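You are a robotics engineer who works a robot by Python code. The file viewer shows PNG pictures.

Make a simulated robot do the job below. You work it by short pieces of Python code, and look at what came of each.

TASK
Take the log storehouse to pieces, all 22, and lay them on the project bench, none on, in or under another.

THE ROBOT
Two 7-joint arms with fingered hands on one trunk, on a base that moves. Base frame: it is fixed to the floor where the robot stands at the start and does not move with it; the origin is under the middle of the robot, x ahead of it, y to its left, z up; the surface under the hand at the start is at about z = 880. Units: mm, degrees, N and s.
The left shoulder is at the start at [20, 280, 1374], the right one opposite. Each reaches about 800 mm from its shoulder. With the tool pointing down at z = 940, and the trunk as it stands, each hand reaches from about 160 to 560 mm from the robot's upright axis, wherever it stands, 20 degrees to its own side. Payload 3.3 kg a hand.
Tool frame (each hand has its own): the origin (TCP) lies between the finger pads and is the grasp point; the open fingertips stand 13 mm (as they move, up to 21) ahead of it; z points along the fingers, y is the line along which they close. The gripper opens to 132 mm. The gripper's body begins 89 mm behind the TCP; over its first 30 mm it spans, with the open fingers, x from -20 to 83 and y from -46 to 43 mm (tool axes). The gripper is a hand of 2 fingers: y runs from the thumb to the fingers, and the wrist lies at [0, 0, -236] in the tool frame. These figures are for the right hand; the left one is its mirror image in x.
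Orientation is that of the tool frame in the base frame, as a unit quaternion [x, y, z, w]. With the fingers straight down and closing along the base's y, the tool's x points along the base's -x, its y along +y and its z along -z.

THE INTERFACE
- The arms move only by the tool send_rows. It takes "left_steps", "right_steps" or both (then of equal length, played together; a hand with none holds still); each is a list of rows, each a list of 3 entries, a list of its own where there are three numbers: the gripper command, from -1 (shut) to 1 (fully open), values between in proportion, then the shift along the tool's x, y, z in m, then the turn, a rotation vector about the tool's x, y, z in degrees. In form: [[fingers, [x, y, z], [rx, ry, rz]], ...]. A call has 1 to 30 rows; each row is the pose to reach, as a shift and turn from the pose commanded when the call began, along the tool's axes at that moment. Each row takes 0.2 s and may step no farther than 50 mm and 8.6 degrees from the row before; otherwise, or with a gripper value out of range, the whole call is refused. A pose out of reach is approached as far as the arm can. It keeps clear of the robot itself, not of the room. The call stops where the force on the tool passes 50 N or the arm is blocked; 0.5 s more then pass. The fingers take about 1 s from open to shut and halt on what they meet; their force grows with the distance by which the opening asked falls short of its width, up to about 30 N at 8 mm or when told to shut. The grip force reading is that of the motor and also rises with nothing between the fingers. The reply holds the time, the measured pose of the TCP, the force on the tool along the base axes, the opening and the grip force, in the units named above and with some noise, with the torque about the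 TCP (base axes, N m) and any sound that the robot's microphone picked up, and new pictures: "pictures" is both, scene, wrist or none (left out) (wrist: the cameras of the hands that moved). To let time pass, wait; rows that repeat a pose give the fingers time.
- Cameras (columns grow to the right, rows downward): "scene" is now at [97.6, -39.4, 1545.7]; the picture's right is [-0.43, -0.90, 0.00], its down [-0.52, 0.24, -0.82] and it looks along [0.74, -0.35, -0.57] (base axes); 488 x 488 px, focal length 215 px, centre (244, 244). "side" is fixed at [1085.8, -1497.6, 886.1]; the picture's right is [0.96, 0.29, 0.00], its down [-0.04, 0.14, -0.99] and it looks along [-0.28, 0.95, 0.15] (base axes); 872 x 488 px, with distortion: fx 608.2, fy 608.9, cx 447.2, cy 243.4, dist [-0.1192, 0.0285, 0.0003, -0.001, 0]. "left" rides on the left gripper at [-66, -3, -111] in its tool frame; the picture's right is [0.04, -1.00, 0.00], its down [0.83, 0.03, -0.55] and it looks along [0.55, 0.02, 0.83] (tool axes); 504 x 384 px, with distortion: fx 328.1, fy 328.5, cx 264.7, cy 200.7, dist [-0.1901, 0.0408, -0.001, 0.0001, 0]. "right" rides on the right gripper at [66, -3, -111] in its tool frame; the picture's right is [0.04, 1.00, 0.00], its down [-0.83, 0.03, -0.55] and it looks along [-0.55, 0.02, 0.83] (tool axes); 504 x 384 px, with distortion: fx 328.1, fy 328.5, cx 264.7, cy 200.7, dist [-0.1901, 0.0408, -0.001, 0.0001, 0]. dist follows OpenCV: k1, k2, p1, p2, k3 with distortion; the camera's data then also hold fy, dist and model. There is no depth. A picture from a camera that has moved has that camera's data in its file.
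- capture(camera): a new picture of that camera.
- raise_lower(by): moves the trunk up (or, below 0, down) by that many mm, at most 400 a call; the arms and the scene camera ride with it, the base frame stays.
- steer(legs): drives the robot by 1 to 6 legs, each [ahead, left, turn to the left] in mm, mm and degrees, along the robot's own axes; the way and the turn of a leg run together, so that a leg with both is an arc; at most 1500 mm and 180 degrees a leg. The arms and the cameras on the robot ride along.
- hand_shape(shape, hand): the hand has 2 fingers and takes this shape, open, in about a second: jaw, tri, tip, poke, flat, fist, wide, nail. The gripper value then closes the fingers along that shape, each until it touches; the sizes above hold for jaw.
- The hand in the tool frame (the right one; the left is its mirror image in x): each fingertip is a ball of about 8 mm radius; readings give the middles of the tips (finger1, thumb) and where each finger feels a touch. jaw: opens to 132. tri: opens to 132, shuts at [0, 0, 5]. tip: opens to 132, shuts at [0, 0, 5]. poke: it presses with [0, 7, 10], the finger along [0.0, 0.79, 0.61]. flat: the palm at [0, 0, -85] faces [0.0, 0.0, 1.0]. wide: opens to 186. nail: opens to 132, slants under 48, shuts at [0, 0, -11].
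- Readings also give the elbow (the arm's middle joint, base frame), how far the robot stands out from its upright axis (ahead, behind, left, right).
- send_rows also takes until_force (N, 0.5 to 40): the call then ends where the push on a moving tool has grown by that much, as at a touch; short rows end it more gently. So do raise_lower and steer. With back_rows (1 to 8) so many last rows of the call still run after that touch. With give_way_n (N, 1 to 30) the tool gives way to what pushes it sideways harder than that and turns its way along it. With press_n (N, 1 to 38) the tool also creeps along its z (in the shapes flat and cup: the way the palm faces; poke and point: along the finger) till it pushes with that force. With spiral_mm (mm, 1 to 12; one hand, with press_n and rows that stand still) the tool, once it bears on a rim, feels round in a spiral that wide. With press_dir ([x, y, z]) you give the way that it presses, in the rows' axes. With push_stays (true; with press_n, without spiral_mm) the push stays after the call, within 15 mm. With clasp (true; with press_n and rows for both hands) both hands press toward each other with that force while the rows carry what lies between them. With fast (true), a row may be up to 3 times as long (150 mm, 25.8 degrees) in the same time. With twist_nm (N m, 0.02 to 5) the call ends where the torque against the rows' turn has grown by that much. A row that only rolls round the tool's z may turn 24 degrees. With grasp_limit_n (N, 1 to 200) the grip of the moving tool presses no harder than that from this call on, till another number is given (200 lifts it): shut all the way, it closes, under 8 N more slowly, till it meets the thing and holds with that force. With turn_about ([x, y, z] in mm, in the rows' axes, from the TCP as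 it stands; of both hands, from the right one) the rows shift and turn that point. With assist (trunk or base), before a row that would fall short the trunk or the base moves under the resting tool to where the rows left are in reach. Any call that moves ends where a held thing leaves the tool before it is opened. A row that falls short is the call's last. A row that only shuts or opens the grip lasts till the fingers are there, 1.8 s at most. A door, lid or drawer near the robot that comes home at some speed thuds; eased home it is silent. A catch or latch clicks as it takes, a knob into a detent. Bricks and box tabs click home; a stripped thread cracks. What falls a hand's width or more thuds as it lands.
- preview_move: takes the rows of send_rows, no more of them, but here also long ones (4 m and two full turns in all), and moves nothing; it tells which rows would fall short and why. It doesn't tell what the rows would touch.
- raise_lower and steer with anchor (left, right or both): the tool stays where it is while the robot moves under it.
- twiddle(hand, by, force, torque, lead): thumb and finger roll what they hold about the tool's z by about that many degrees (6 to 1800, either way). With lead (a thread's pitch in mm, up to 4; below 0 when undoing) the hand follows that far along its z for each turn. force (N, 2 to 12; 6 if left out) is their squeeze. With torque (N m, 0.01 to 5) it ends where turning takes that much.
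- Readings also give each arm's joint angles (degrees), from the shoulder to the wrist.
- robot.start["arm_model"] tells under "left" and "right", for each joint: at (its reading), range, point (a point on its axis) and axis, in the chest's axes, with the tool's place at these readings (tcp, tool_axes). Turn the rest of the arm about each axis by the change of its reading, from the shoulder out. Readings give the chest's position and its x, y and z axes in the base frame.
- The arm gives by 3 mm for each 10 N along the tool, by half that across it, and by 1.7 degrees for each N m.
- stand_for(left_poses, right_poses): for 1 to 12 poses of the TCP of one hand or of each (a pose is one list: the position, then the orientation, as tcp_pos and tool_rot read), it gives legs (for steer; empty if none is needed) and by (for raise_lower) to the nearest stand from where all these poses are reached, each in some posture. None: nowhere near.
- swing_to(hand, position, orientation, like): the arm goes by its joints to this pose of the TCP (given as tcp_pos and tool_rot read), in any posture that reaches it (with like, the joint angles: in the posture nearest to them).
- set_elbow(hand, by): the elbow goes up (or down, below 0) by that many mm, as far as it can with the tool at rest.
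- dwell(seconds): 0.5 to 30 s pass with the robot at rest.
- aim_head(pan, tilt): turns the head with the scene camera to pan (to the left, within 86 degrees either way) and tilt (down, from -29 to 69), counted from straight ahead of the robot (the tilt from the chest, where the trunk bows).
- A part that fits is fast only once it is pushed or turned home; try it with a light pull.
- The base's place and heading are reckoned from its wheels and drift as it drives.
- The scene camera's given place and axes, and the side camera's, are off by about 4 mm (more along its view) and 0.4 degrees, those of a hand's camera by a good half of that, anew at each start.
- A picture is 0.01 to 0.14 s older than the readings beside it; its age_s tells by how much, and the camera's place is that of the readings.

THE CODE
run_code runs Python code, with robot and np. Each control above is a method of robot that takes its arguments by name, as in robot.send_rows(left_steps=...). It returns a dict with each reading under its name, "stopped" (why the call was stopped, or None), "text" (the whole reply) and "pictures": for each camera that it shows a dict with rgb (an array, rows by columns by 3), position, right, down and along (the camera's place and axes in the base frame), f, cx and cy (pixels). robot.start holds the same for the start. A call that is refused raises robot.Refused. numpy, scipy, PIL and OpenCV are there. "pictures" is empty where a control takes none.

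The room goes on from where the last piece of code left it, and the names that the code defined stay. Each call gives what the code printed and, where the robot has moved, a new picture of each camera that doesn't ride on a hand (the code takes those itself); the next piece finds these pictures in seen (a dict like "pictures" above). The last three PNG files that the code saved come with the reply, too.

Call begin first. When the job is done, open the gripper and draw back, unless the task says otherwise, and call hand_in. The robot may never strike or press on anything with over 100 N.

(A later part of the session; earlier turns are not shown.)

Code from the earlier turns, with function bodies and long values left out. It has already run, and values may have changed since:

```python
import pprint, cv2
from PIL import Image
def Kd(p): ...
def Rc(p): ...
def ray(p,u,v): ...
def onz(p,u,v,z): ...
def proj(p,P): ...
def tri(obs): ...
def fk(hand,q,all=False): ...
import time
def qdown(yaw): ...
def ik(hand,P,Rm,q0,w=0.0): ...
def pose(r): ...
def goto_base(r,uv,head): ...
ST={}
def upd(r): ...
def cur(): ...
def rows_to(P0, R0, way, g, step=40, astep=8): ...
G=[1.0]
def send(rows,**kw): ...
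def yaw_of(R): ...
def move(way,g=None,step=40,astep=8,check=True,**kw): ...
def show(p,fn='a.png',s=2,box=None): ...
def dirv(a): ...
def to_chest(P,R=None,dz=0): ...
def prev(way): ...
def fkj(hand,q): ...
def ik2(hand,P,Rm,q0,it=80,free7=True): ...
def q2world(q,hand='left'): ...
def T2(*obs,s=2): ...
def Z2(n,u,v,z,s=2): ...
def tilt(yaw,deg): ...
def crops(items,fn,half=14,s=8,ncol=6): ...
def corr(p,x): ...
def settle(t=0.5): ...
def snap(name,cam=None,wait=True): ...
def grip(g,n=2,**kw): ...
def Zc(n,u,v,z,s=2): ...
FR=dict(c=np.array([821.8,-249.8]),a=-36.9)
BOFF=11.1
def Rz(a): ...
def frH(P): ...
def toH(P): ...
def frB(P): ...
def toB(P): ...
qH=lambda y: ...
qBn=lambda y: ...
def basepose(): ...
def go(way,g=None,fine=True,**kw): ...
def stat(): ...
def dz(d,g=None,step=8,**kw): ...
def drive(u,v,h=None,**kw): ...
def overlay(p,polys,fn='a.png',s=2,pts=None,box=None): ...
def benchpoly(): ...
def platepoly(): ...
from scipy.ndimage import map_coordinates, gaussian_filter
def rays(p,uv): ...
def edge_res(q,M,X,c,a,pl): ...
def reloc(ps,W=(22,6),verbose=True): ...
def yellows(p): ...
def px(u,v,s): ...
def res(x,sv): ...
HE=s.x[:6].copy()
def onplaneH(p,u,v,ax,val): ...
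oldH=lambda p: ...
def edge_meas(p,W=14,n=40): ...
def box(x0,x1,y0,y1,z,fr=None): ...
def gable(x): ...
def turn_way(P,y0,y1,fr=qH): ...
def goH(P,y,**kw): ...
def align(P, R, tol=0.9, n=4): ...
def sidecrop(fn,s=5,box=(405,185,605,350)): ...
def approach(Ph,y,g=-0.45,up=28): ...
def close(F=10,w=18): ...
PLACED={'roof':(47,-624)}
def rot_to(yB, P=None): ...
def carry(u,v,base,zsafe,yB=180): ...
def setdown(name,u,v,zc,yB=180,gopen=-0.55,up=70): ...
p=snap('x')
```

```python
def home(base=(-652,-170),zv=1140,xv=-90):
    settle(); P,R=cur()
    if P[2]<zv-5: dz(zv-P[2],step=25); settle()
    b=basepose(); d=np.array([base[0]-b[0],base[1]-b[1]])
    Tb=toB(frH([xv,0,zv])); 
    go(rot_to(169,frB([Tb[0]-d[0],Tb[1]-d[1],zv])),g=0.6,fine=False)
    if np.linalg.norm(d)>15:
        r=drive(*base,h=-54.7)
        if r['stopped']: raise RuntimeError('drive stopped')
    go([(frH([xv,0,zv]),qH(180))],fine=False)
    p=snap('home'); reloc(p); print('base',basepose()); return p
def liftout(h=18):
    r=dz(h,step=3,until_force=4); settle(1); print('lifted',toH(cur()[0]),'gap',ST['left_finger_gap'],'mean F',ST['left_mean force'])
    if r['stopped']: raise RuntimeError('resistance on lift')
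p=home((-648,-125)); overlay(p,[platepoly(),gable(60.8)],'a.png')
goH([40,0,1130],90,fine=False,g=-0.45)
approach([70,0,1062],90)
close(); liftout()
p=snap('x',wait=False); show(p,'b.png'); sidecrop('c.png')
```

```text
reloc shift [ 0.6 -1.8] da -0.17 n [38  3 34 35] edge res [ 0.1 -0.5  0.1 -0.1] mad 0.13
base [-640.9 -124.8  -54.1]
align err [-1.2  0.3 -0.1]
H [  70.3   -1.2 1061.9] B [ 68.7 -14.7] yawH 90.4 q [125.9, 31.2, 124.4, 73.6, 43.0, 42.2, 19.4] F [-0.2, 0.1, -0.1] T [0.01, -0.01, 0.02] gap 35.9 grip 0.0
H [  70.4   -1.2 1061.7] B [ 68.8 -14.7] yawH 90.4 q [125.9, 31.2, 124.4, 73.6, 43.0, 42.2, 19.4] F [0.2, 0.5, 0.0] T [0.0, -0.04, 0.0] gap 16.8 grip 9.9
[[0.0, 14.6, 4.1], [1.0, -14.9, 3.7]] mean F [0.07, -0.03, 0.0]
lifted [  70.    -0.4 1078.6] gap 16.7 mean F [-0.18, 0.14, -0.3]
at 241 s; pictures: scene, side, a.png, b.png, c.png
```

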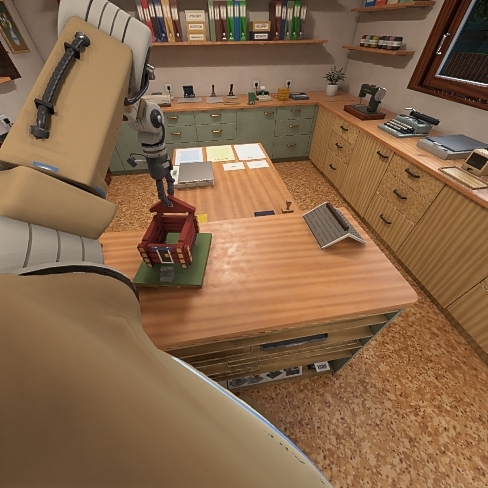

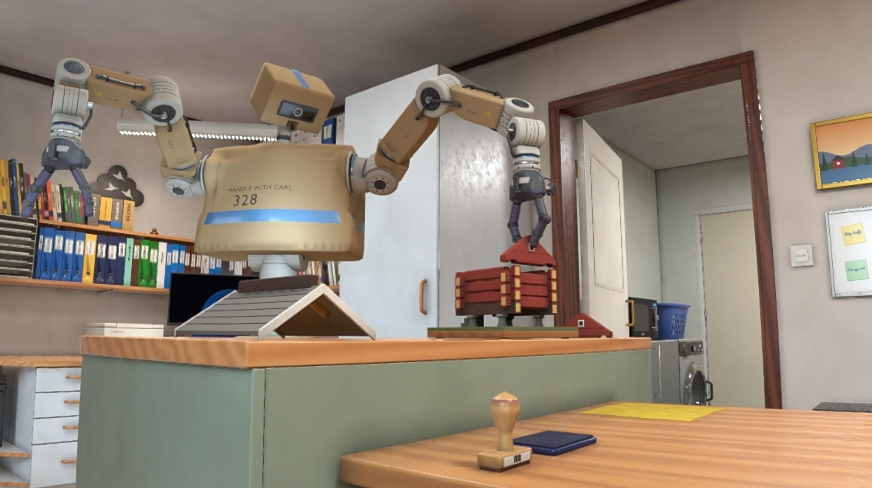

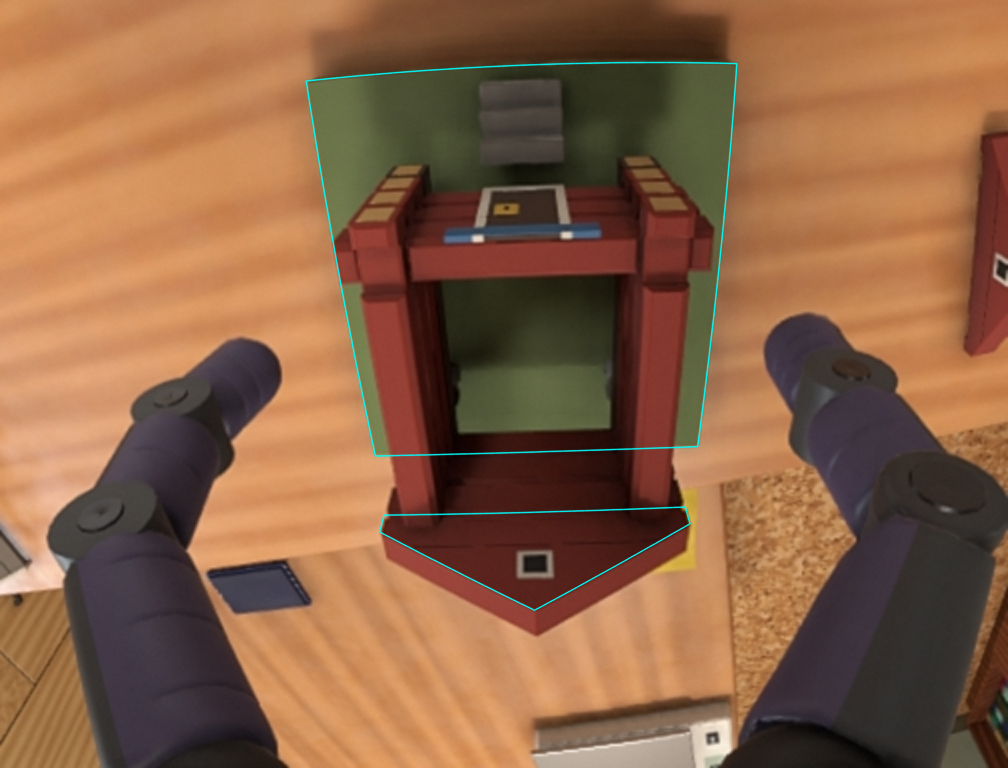

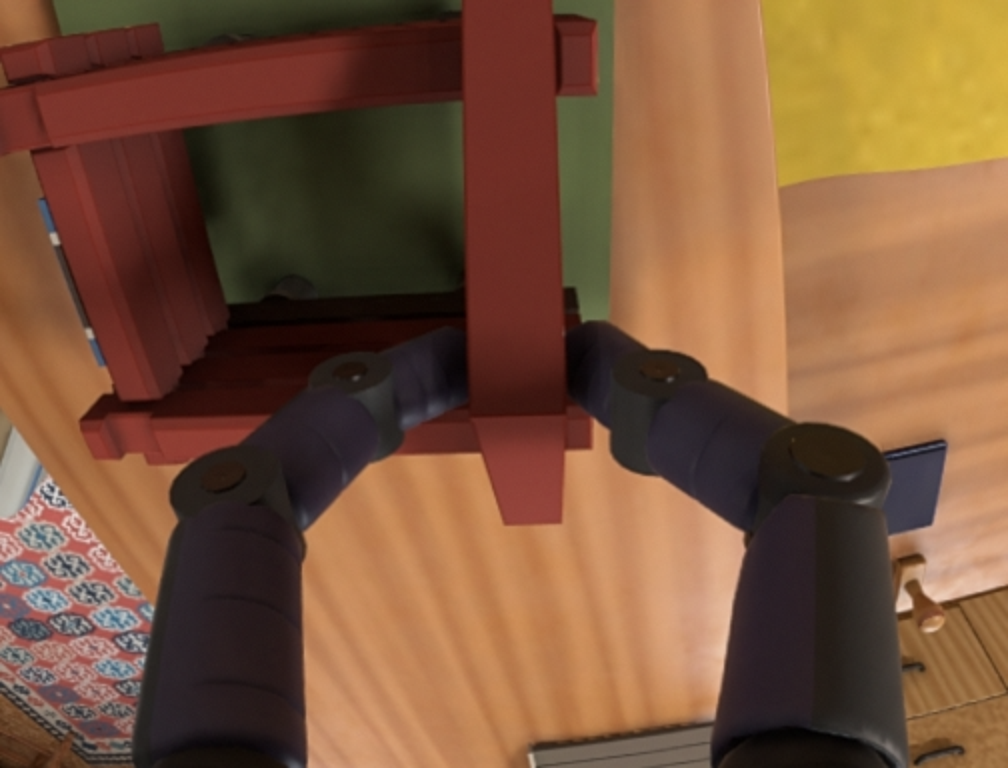

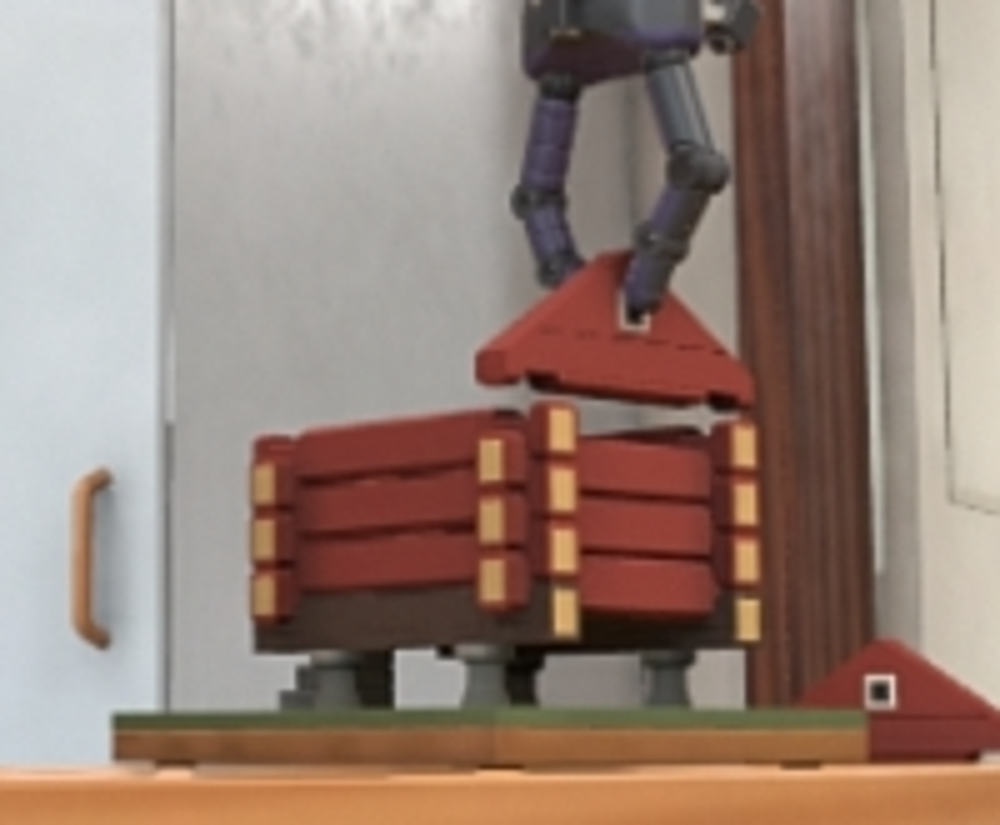

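```python
b=basepose()
carry(25,205,b[:2],1115)
setdown('gableB',25,205,929.5,up=90)
p=snap('x'); overlay(p,[benchpoly(),platepoly()],'a.png')
def sidelog(k,sg): return box(-90,90,sg*54.5-9,sg*54.5+9,951.5+23.8*k-2.5)
def crosslog(k,sg): return box(sg*69.8-9,sg*69.8+9,-75,75,939.5+23.8*k-2.5)
p=home(b[:2],zv=1110); overlay(p,[platepoly(),sidelog(3,1),sidelog(3,-1)],'b.png');
```

```text
base [-640.9 -124.8  -54.1] gap 16.7
STOPPED: stopped in row 12 (left hand): the force on the tool changed by as much as was asked; the commanded pose now lies on the row's line, as far along as the tool got
H [-14.8 204.3 928. ] B [ 24.8 203.3] yawH -169.2 q [135.3, 67.6, 127.7, 70.6, 11.5, 34.6, 74.1] F [-0.1, 0.6, 0.5] T [0.01, 0.03, 0.0] gap 16.8 grip 9.3
contact z 928.0 expected 929.5 [0.09, -0.03, 0.48]
reloc shift [0.9 0.7] da -0.01 n [34  1 13 33] edge res [ 0.  -0.2  0.1 -0.1] mad 0.09
base [-642.  -125.5  -54.1]
at 266 s; pictures: scene, side, a.png, b.png
```

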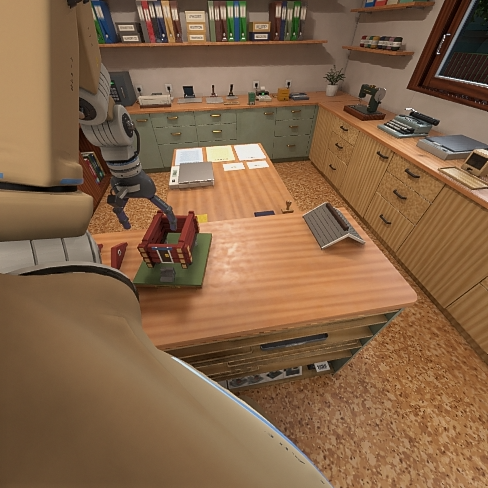

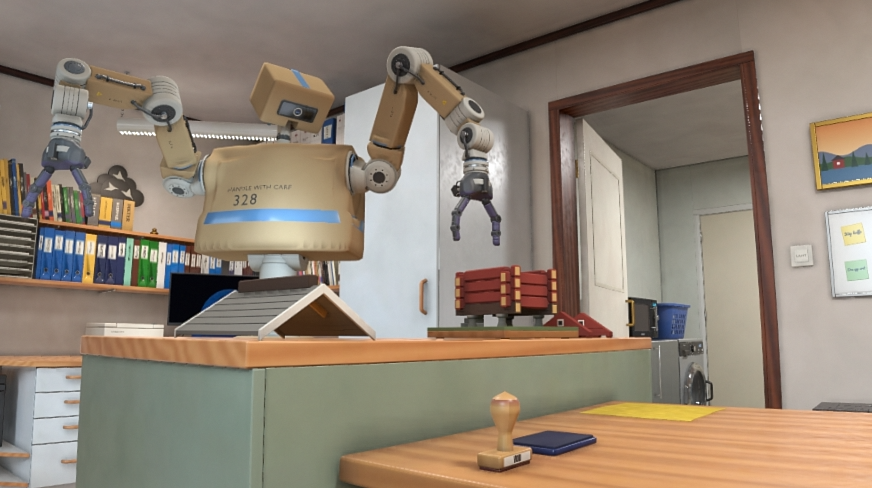

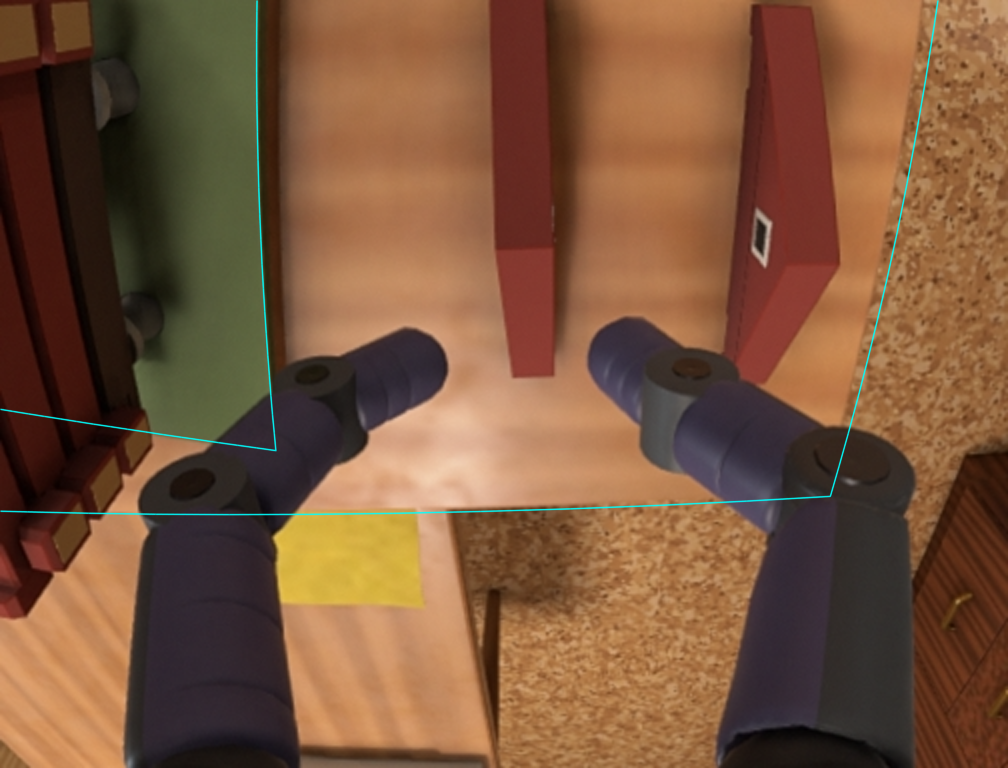

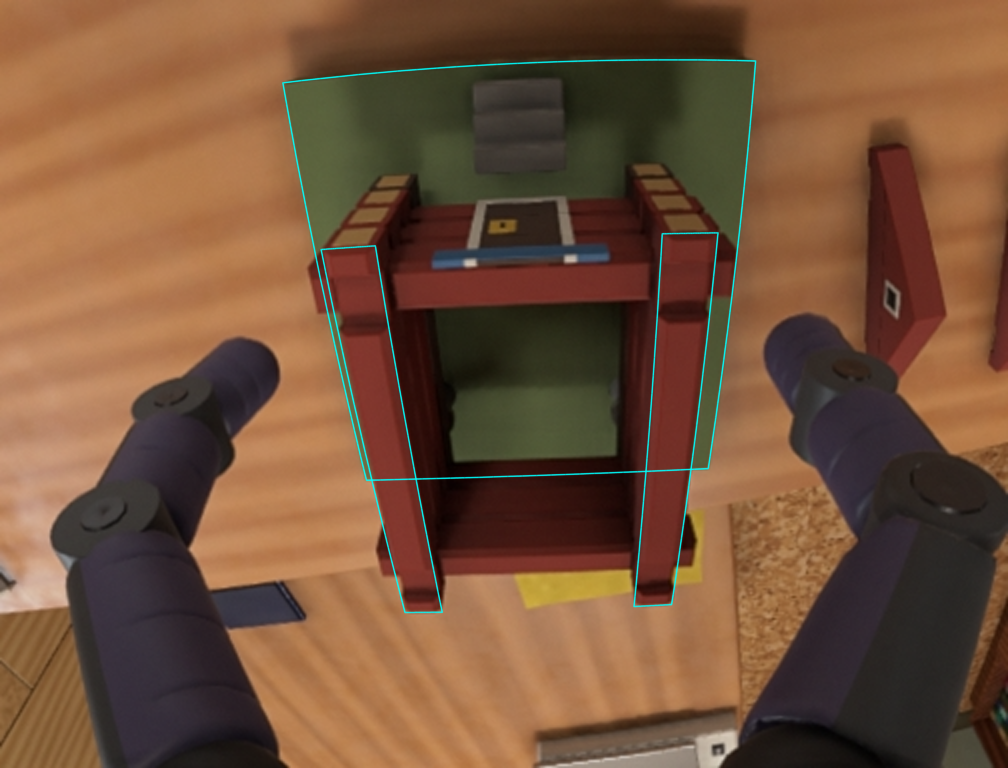

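```python
def sideP(k,sg): return [0,sg*54.5,939.8+23.8*k+7]
def crossP(k,sg): return [sg*69.8,0,927.8+23.8*k+7]
approach(sideP(3,-1),180)
p=snap('x',wait=False); show(p,'a.png')
close(); liftout()
p=snap('x',wait=False); show(p,'b.png'); sidecrop('c.png')
```

```text
align err [ 1.  -0.7  0.8]
H [  -1.   -55.2 1019. ] B [-11.6 -54. ] yawH 179.9 q [127.7, 20.6, 132.1, 99.2, 30.2, 26.5, 102.1] F [0.4, -0.2, 0.2] T [-0.01, 0.02, -0.02] gap 35.8 grip 0.1
H [  -1.   -55.2 1019. ] B [-11.6 -54. ] yawH 179.9 q [127.7, 20.6, 132.2, 99.2, 30.2, 26.5, 102.1] F [0.3, 0.9, 0.0] T [0.05, 0.03, -0.01] gap 18.8 grip 10.6
[[-0.1, 15.2, 4.4], [-0.2, -14.8, 4.3]] mean F [-0.06, -0.13, 0.0]
lifted [  -1.1  -55.  1037.9] gap 18.4 mean F [0.12, 0.22, -0.44]
at 278 s; pictures: scene, side, a.png, b.png, c.png
```

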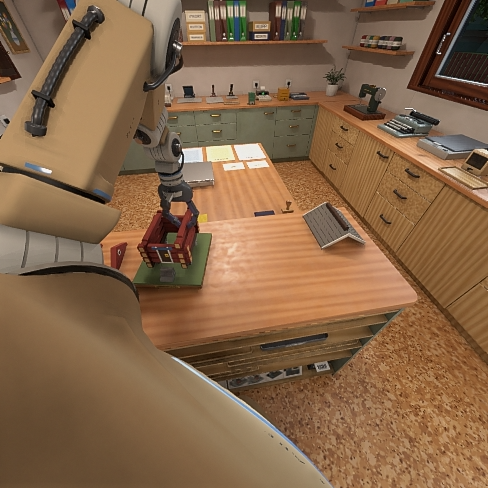

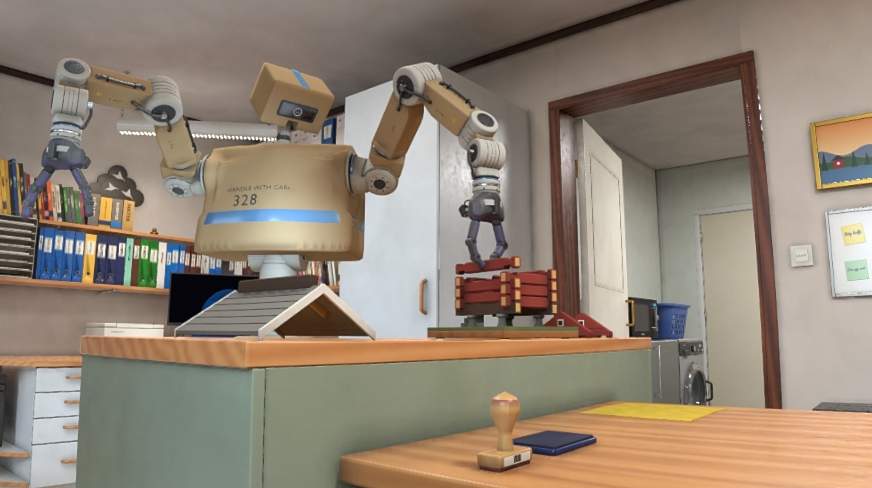

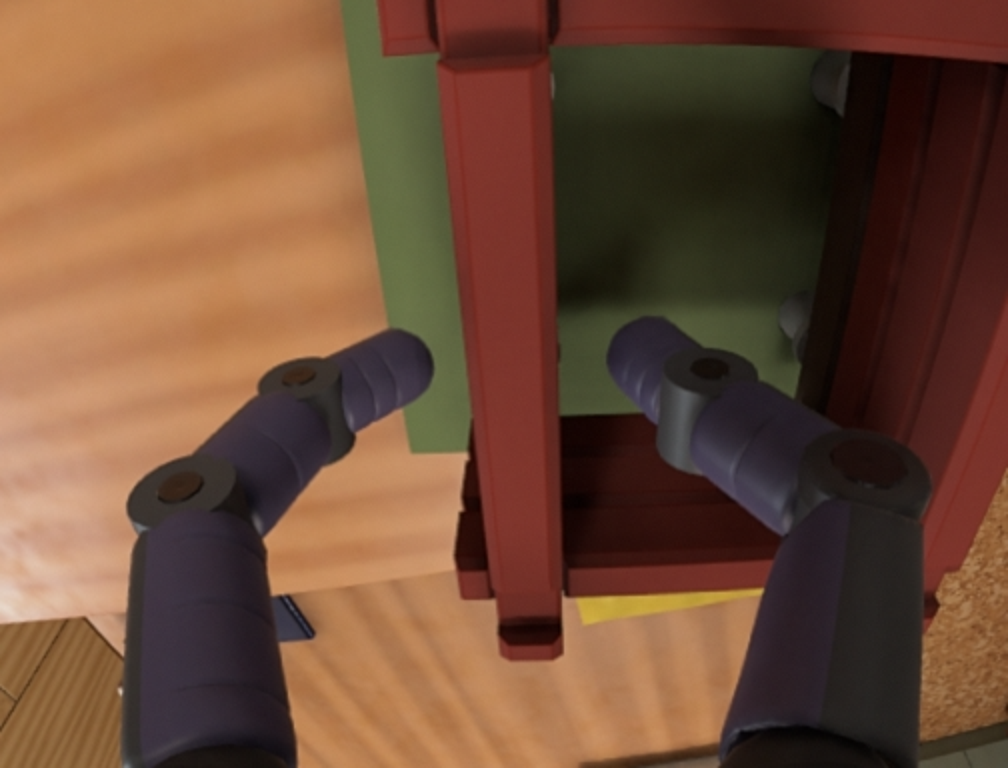

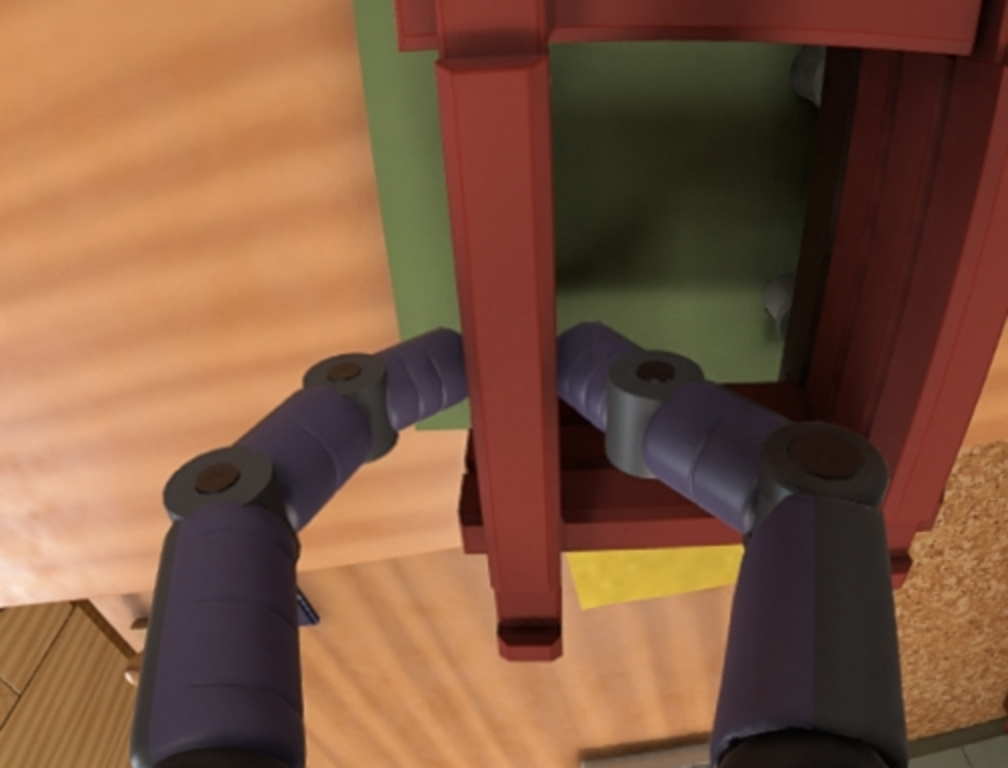

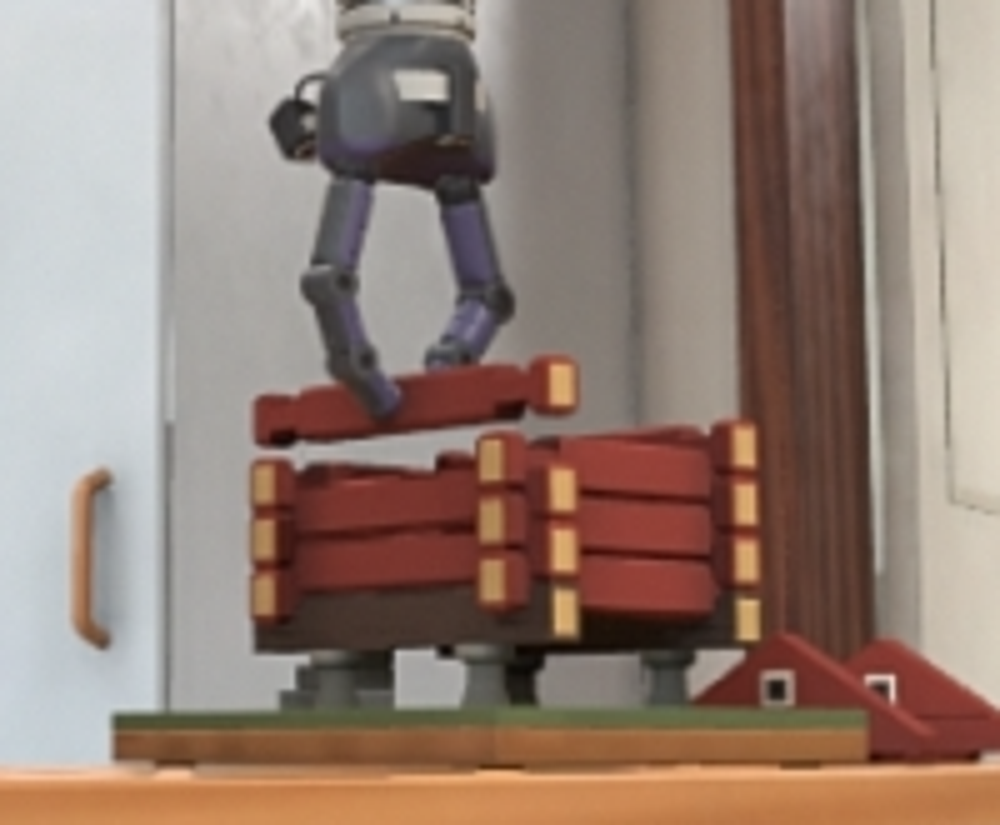

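```python
def approach(Ph,y,g=-0.45,up=28):
    R=qH(y);P=frH(Ph)+R.apply([0,1.3,0])
    go([(P+[0,0,up],R)],g=g,fine=False); align(P+[0,0,up],R,1.5,2)
    r=dz(P[2]-cur()[0][2],step=5,until_force=3)
    if r['stopped']: stat(); raise RuntimeError('touch on approach')
    e=align(P,R); print('align err',e)
def basefor(u,v):
    return (-826,v-20) if u<-100 else (-662,v-90)
u,v=-190,-680
carry(u,v,basefor(u,v),1075)
go([(frB([u,v,990]),qBn(180))],fine=False); stat()
p=snap('x'); overlay(p,[benchpoly(),box(u-90,u+90,v-9,v+9,880,frB)],'a.png');
```

```text
base [-832.7 -702.1  -54.2] gap 17.7
H [ -57.  -703.5  990.1] B [-191.4 -679.4] yawH -169.0 q [115.8, 14.9, 131.6, 90.4, 41.2, 24.0, 127.7] F [-0.1, 0.8, 0.4] T [-0.02, -0.01, -0.01] gap 17.6 grip 9.6
at 288 s; pictures: scene, side, a.png
```

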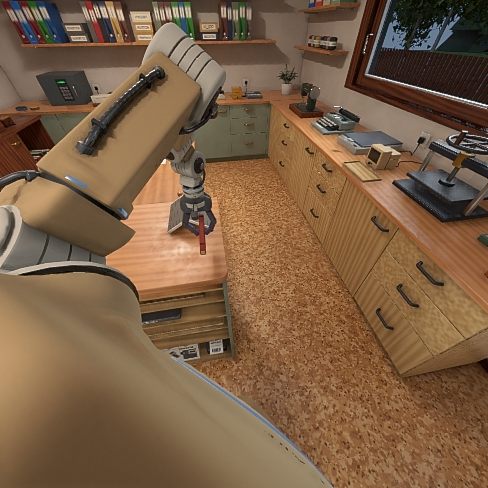

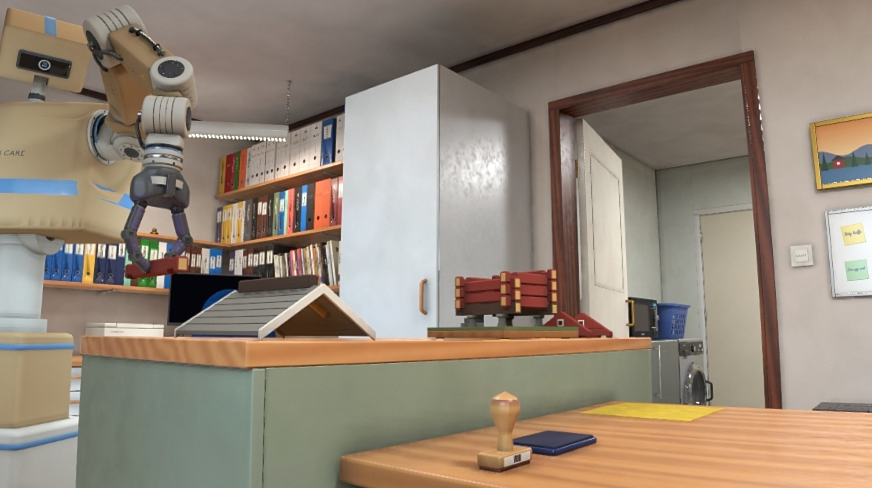

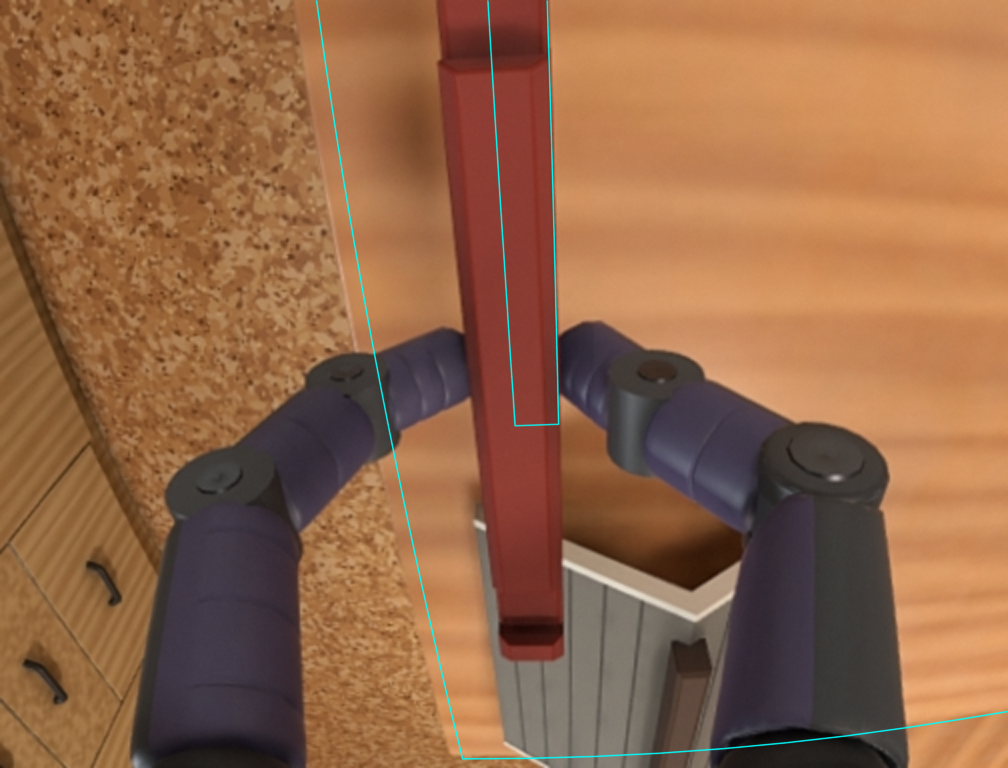

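```python
setdown('S3R',u,v,897.5,up=80)
go([(frB([u-50,v+30,1040]),qBn(180))],fine=False)
p=snap('x'); overlay(p,[benchpoly()],'a.png')
p=home(zv=1110); overlay(p,[platepoly(),sidelog(3,1),crosslog(3,1),crosslog(3,-1)],'b.png');
```

```text
STOPPED: stopped in row 11 (left hand): the force on the tool changed by as much as was asked; the commanded pose now lies on the row's line, as far along as the tool got
H [ -57.5 -705.2  897.3] B [-192.2 -680.9] yawH -169.0 q [97.2, 14.8, 130.9, 80.1, 48.6, 13.0, 137.0] F [0.0, 0.5, -0.1] T [0.0, -0.01, 0.01] gap 17.5 grip 10.0
contact z 897.3 expected 897.5 [0.1, 0.11, 1.02]
reloc shift [ 6.  -9.6] da -0.75 n [35  3 32 34] edge res [ 0.  -0.4 -0.   0. ] mad 0.07
base [-638.4 -167.   -54.5]
at 310 s; pictures: scene, side, a.png, b.png
```

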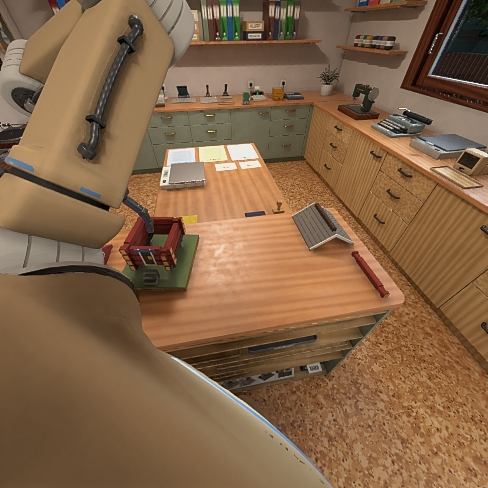

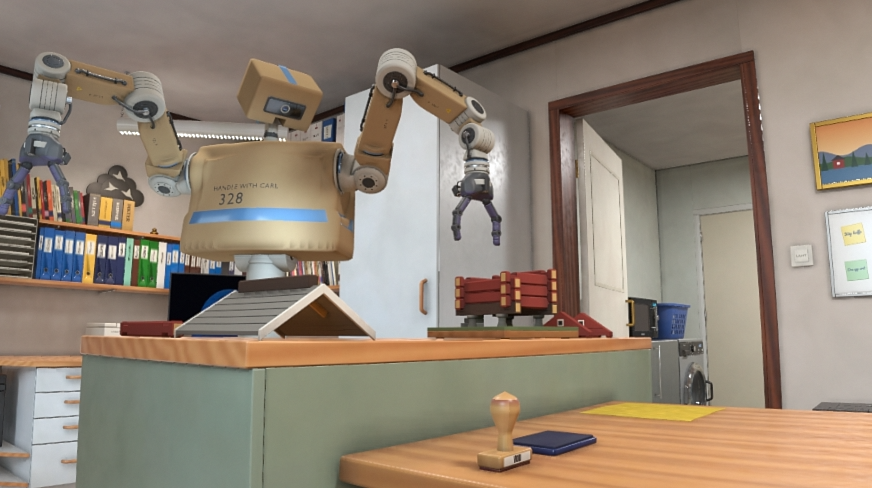

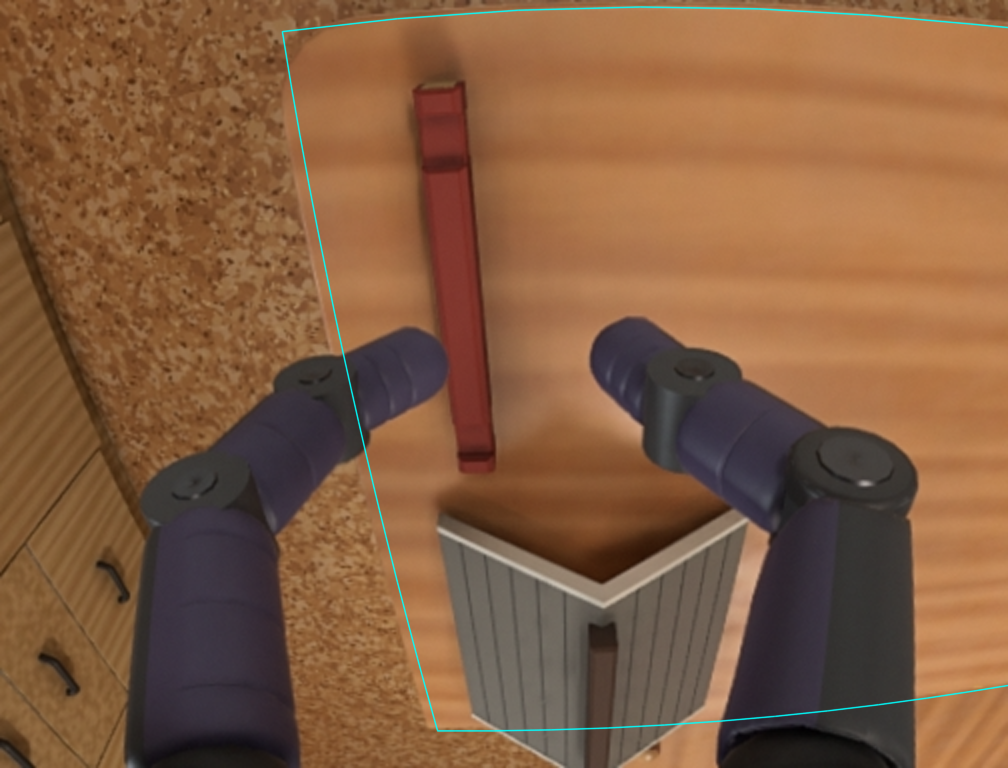

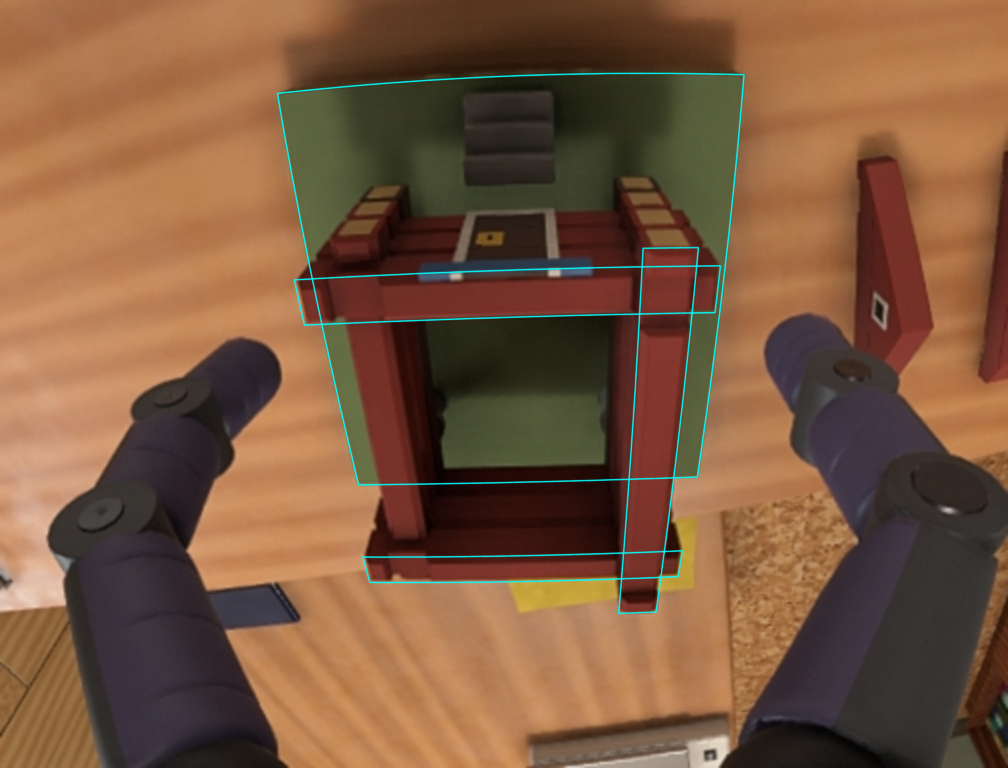

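```python
def clearance(p,u,v):
    q=corr(p,HE); im=gaussian_filter(p['rgb'].astype(float),(.7,.7,0))
    dv=np.arange(-80,81,1.); us=np.arange(u-50,u+11,10.)
    uv=proj(q,[frB([a,v+d,899]) for a in us for d in dv])
    ch=[map_coordinates(im[...,i],uv[:,::-1].T,order=1,mode='nearest').reshape(len(us),-1) for i in range(3)]
    bad=((ch[1]/(ch[0]+1)<0.5)|(ch[0]<85)|(ch[1]>ch[0])).mean(0)>0.5
    r=dv[bad&(dv<-27)]; l=dv[bad&(dv>27)]
    return (-r.max() if len(r) else 99),(l.min() if len(l) else 99)
def pick(Ph,y,w=18,F=10,h=18,g=-0.45):
    if abs(y-180)>1: goH([Ph[0],Ph[1],cur()[0][2]-20],y,fine=False,g=g)
    approach(Ph,y,g); zg=cur()[0][2]; a=snap('x',wait=False)['rgb']
    close(F,w)
    if not w-4.5<ST['left_finger_gap']<w+4: raise RuntimeError('odd gap')
    liftout(h); b=snap('x',wait=False)['rgb']; c=snap('side','side',False)['rgb'][225:353,420:588]
    IM[:]=[a,b,cv2.resize(c,(504,384),interpolation=cv2.INTER_CUBIC)]; flush()
    if ST['left_finger_gap']<w-5 or ST['left_mean force'][2]<-1.1: raise RuntimeError('odd load')
    return zg-Ph[2]
IM=[]
def flush():
    t=list(IM)
    while len(t)%3: t.append(np.zeros_like(t[0]))
    Image.fromarray(np.vstack([np.hstack(t[i:i+3]) for i in range(0,len(t),3)])).save('a.png')
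def lay(name,u,v,zc,zsafe,L=90,base=None):
    carry(u,v,base or basefor(u,v),zsafe)
    if ST['left_finger_gap']<12: raise RuntimeError('lost it')
    go([(frB([u,v,cur()[0][2]]),qBn(180)),(frB([u,v,985]),qBn(180))],fine=False)
    p=snap('x'); cr,cl=clearance(p,u,v); print('clear right/left',cr,cl)
    IM.append(overlay(p,[benchpoly(),box(u-L,u+L,v-9,v+9,880,frB)],None,1)); flush()
    if cr<52 and cl>56+(54-cr): v+=54-cr; print('shifted to',v)
    elif min(cr,cl)<44: raise RuntimeError('too tight')
    setdown(name,u,v,zc,up=60)
    go([(frB([u-45,v,1030]),qBn(180))],fine=False)
    IM.append(snap('x')['rgb']); flush()
def back(polys,zv=1110,base=(-662,-170)):
    p=home(base,zv=zv); IM.append(overlay(p,[platepoly()]+polys(),None,1)); flush()
t0=time.time()
e=pick(sideP(3,1),180)
lay('S3L',-190,-615,896.5+e,1075)
back(lambda:[crosslog(3,1),crosslog(3,-1)]); print(time.time()-t0)
```

```text
align err [-1.2 -0.2  0.7]
H [   1.    53.5 1018.8] B [11.3 52.3] yawH 179.9 q [119.0, 34.6, 106.1, 90.8, 56.6, 22.7, 94.6] F [0.4, 1.3, -0.9] T [-0.01, -0.01, -0.03] gap 19.3 grip 10.1
[[0.3, 14.5, 2.9], [0.3, -15.9, 4.0]] mean F [0.29, 0.66, -0.04]
lifted [   1.2   52.8 1037.3] gap 19.2 mean F [0.01, -0.11, -0.22]
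base [-838.8 -645.   -55.1] gap 16.3
clear right/left 55.0 99
STOPPED: stopped in row 10 (left hand): the force on the tool changed by as much as was asked; the commanded pose now lies on the row's line, as far along as the tool got
H [ -70.  -642.2  896.6] B [-192.4 -616.7] yawH -169.0 q [97.0, 16.4, 129.8, 80.6, 49.7, 12.2, 135.6] F [0.7, 0.1, -0.4] T [-0.03, 0.0, 0.0] gap 17.0 grip 10.3
contact z 896.6 expected 897.2 [0.12, -0.04, 0.07]
reloc shift [ 7.6 -9.4] da -0.76 n [35  4 32 35] edge res [ 0.1 -0.7  0.3 -0.3] mad 0.28
base [-666.2 -162.   -53.6]
64.58682155609131
at 358 s; pictures: scene, side, a.png
```

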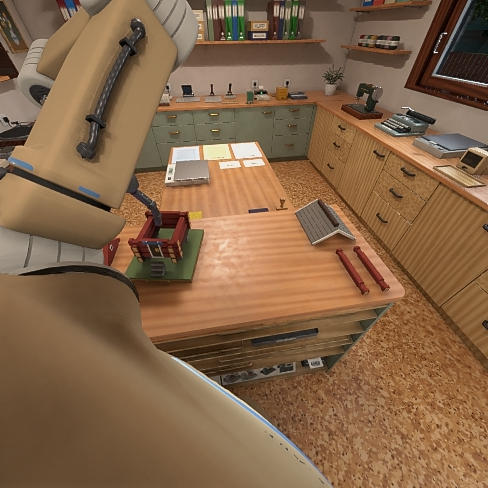

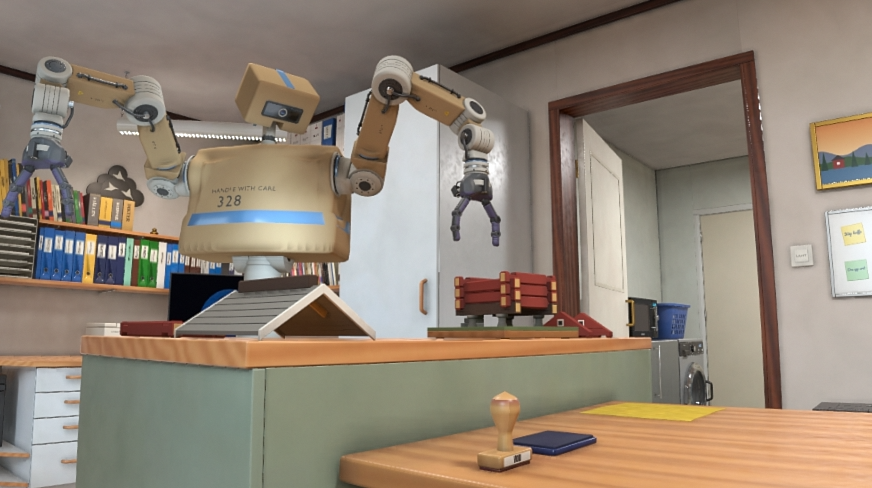

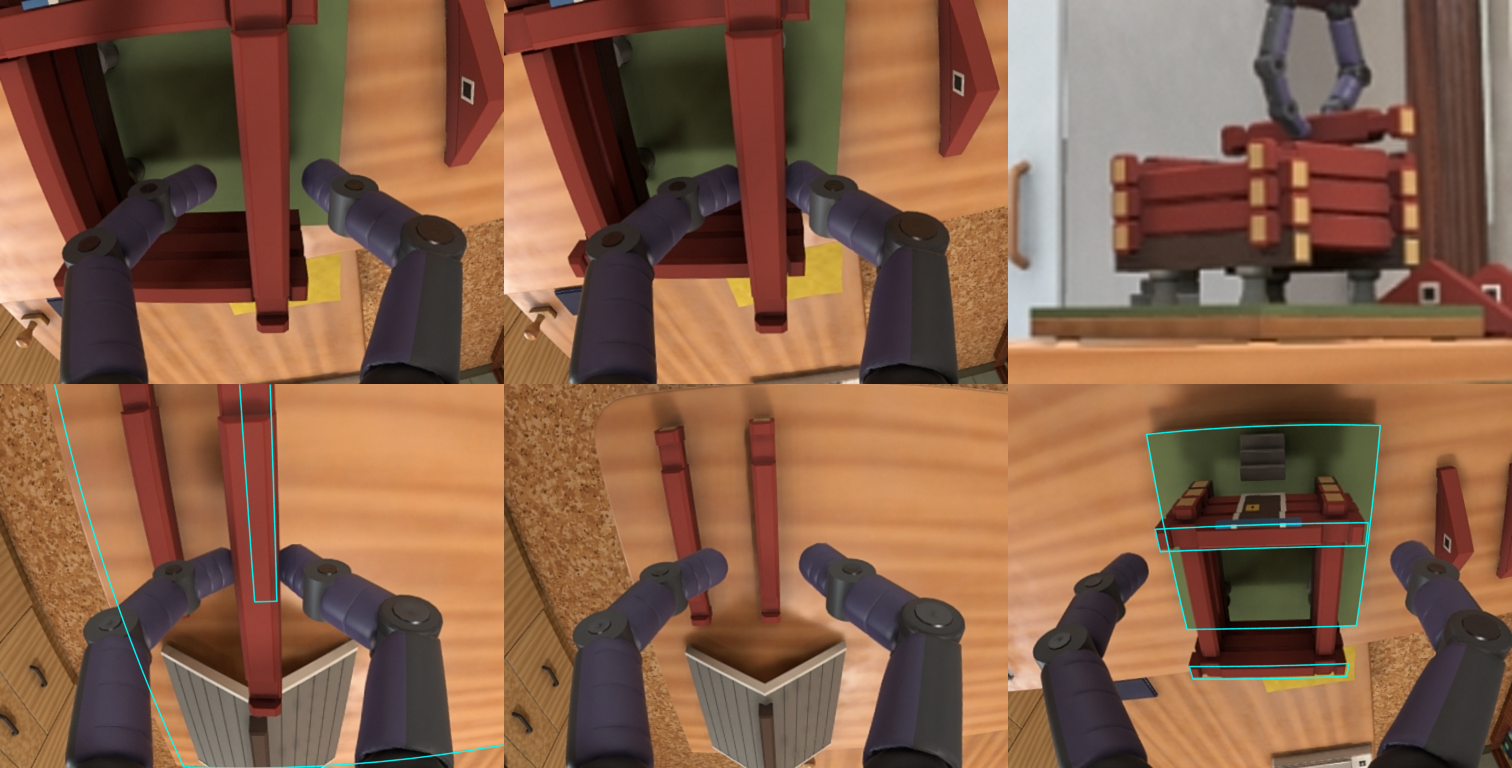

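```python
def approach(Ph,y,g=-0.45,up=28):
    R=qH(y);P=frH(Ph)+R.apply([0,0.5,0])
    go([(P+[0,0,up],R)],g=g,fine=False); align(P+[0,0,up],R,1.5,2)
    r=dz(P[2]-cur()[0][2],step=5,until_force=3)
    if r['stopped']: stat(); raise RuntimeError('touch on approach')
    e=align(P,R); print('align err',e)
def sideP(k,sg): return [0,sg*55.3,939.8+23.8*k+7]
def crossP(k,sg): return [sg*70.3,0,927.8+23.8*k+7]
e=pick(crossP(3,-1),90,w=20,g=-0.38)
```

```text
align err [-1.2  0.4 -0.1]
H [ -70.3   -1.1 1006.1] B [-69.2  12.4] yawH 90.2 q [109.9, 20.2, 104.2, 107.9, 64.9, 10.6, 4.6] F [0.6, -0.6, -0.6] T [0.0, 0.0, -0.01] gap 17.8 grip 9.9
[[-0.2, 13.6, 4.0], [-0.9, -16.3, 4.5]] mean F [0.33, -0.26, -0.09]
lifted [ -70.5   -0.3 1024.3] gap 17.7 mean F [-0.03, -0.11, -0.2]
at 372 s; pictures: scene, side, a.png
```

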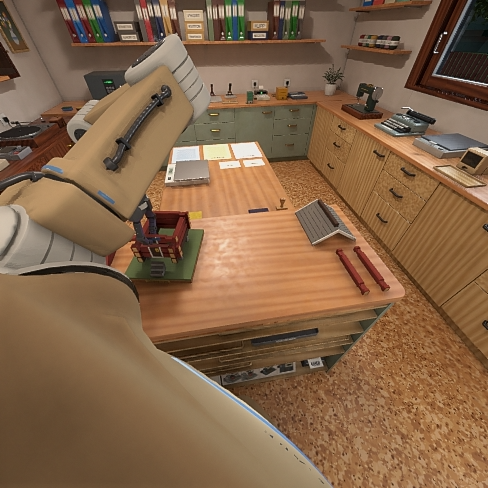

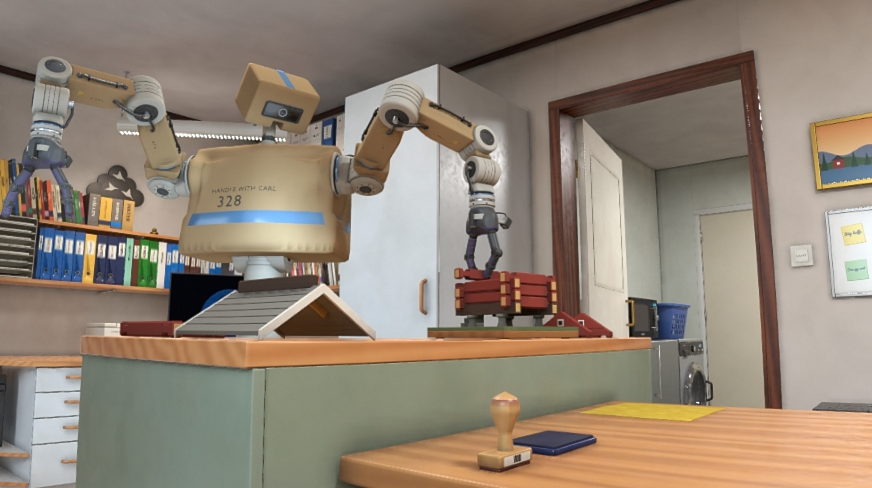

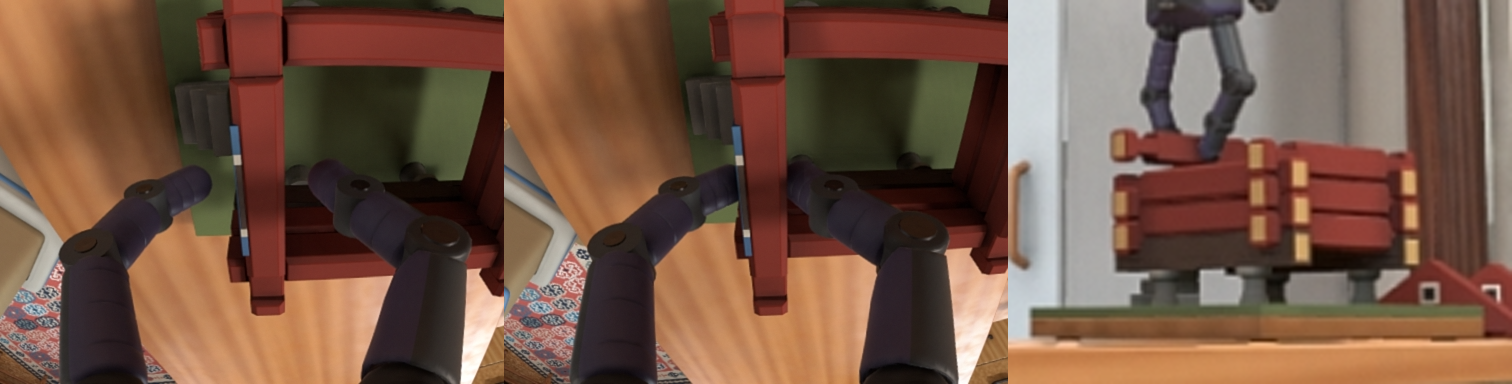

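```python
lay('C3F',-190,-550,896.5+e,1065,L=75)
back(lambda:[crosslog(3,1),sidelog(2,1),sidelog(2,-1)],base=(-657,-170))
```

```text
base [-833.4 -569.7  -54.2] gap 16.7
clear right/left 49.0 99
shifted to -545.0
STOPPED: stopped in row 12 (left hand): the force on the tool changed by as much as was asked; the commanded pose now lies on the row's line, as far along as the tool got
H [ -81.6 -571.9  895.7] B [-190.2 -545.5] yawH -169.1 q [96.9, 13.8, 129.1, 81.3, 50.6, 11.5, 137.3] F [-0.5, -0.7, 1.0] T [0.01, 0.0, 0.0] gap 16.7 grip 10.0
contact z 895.7 expected 896.4 [-0.02, 0.06, 0.77]
reloc shift [ 8.6 -6.5] da -0.65 n [35  4 36 40] edge res [ 0.   0.3 -0.3  0.3] mad 0.27
base [-648.1 -162.   -54.8]
at 407 s; pictures: scene, side, a.png
```

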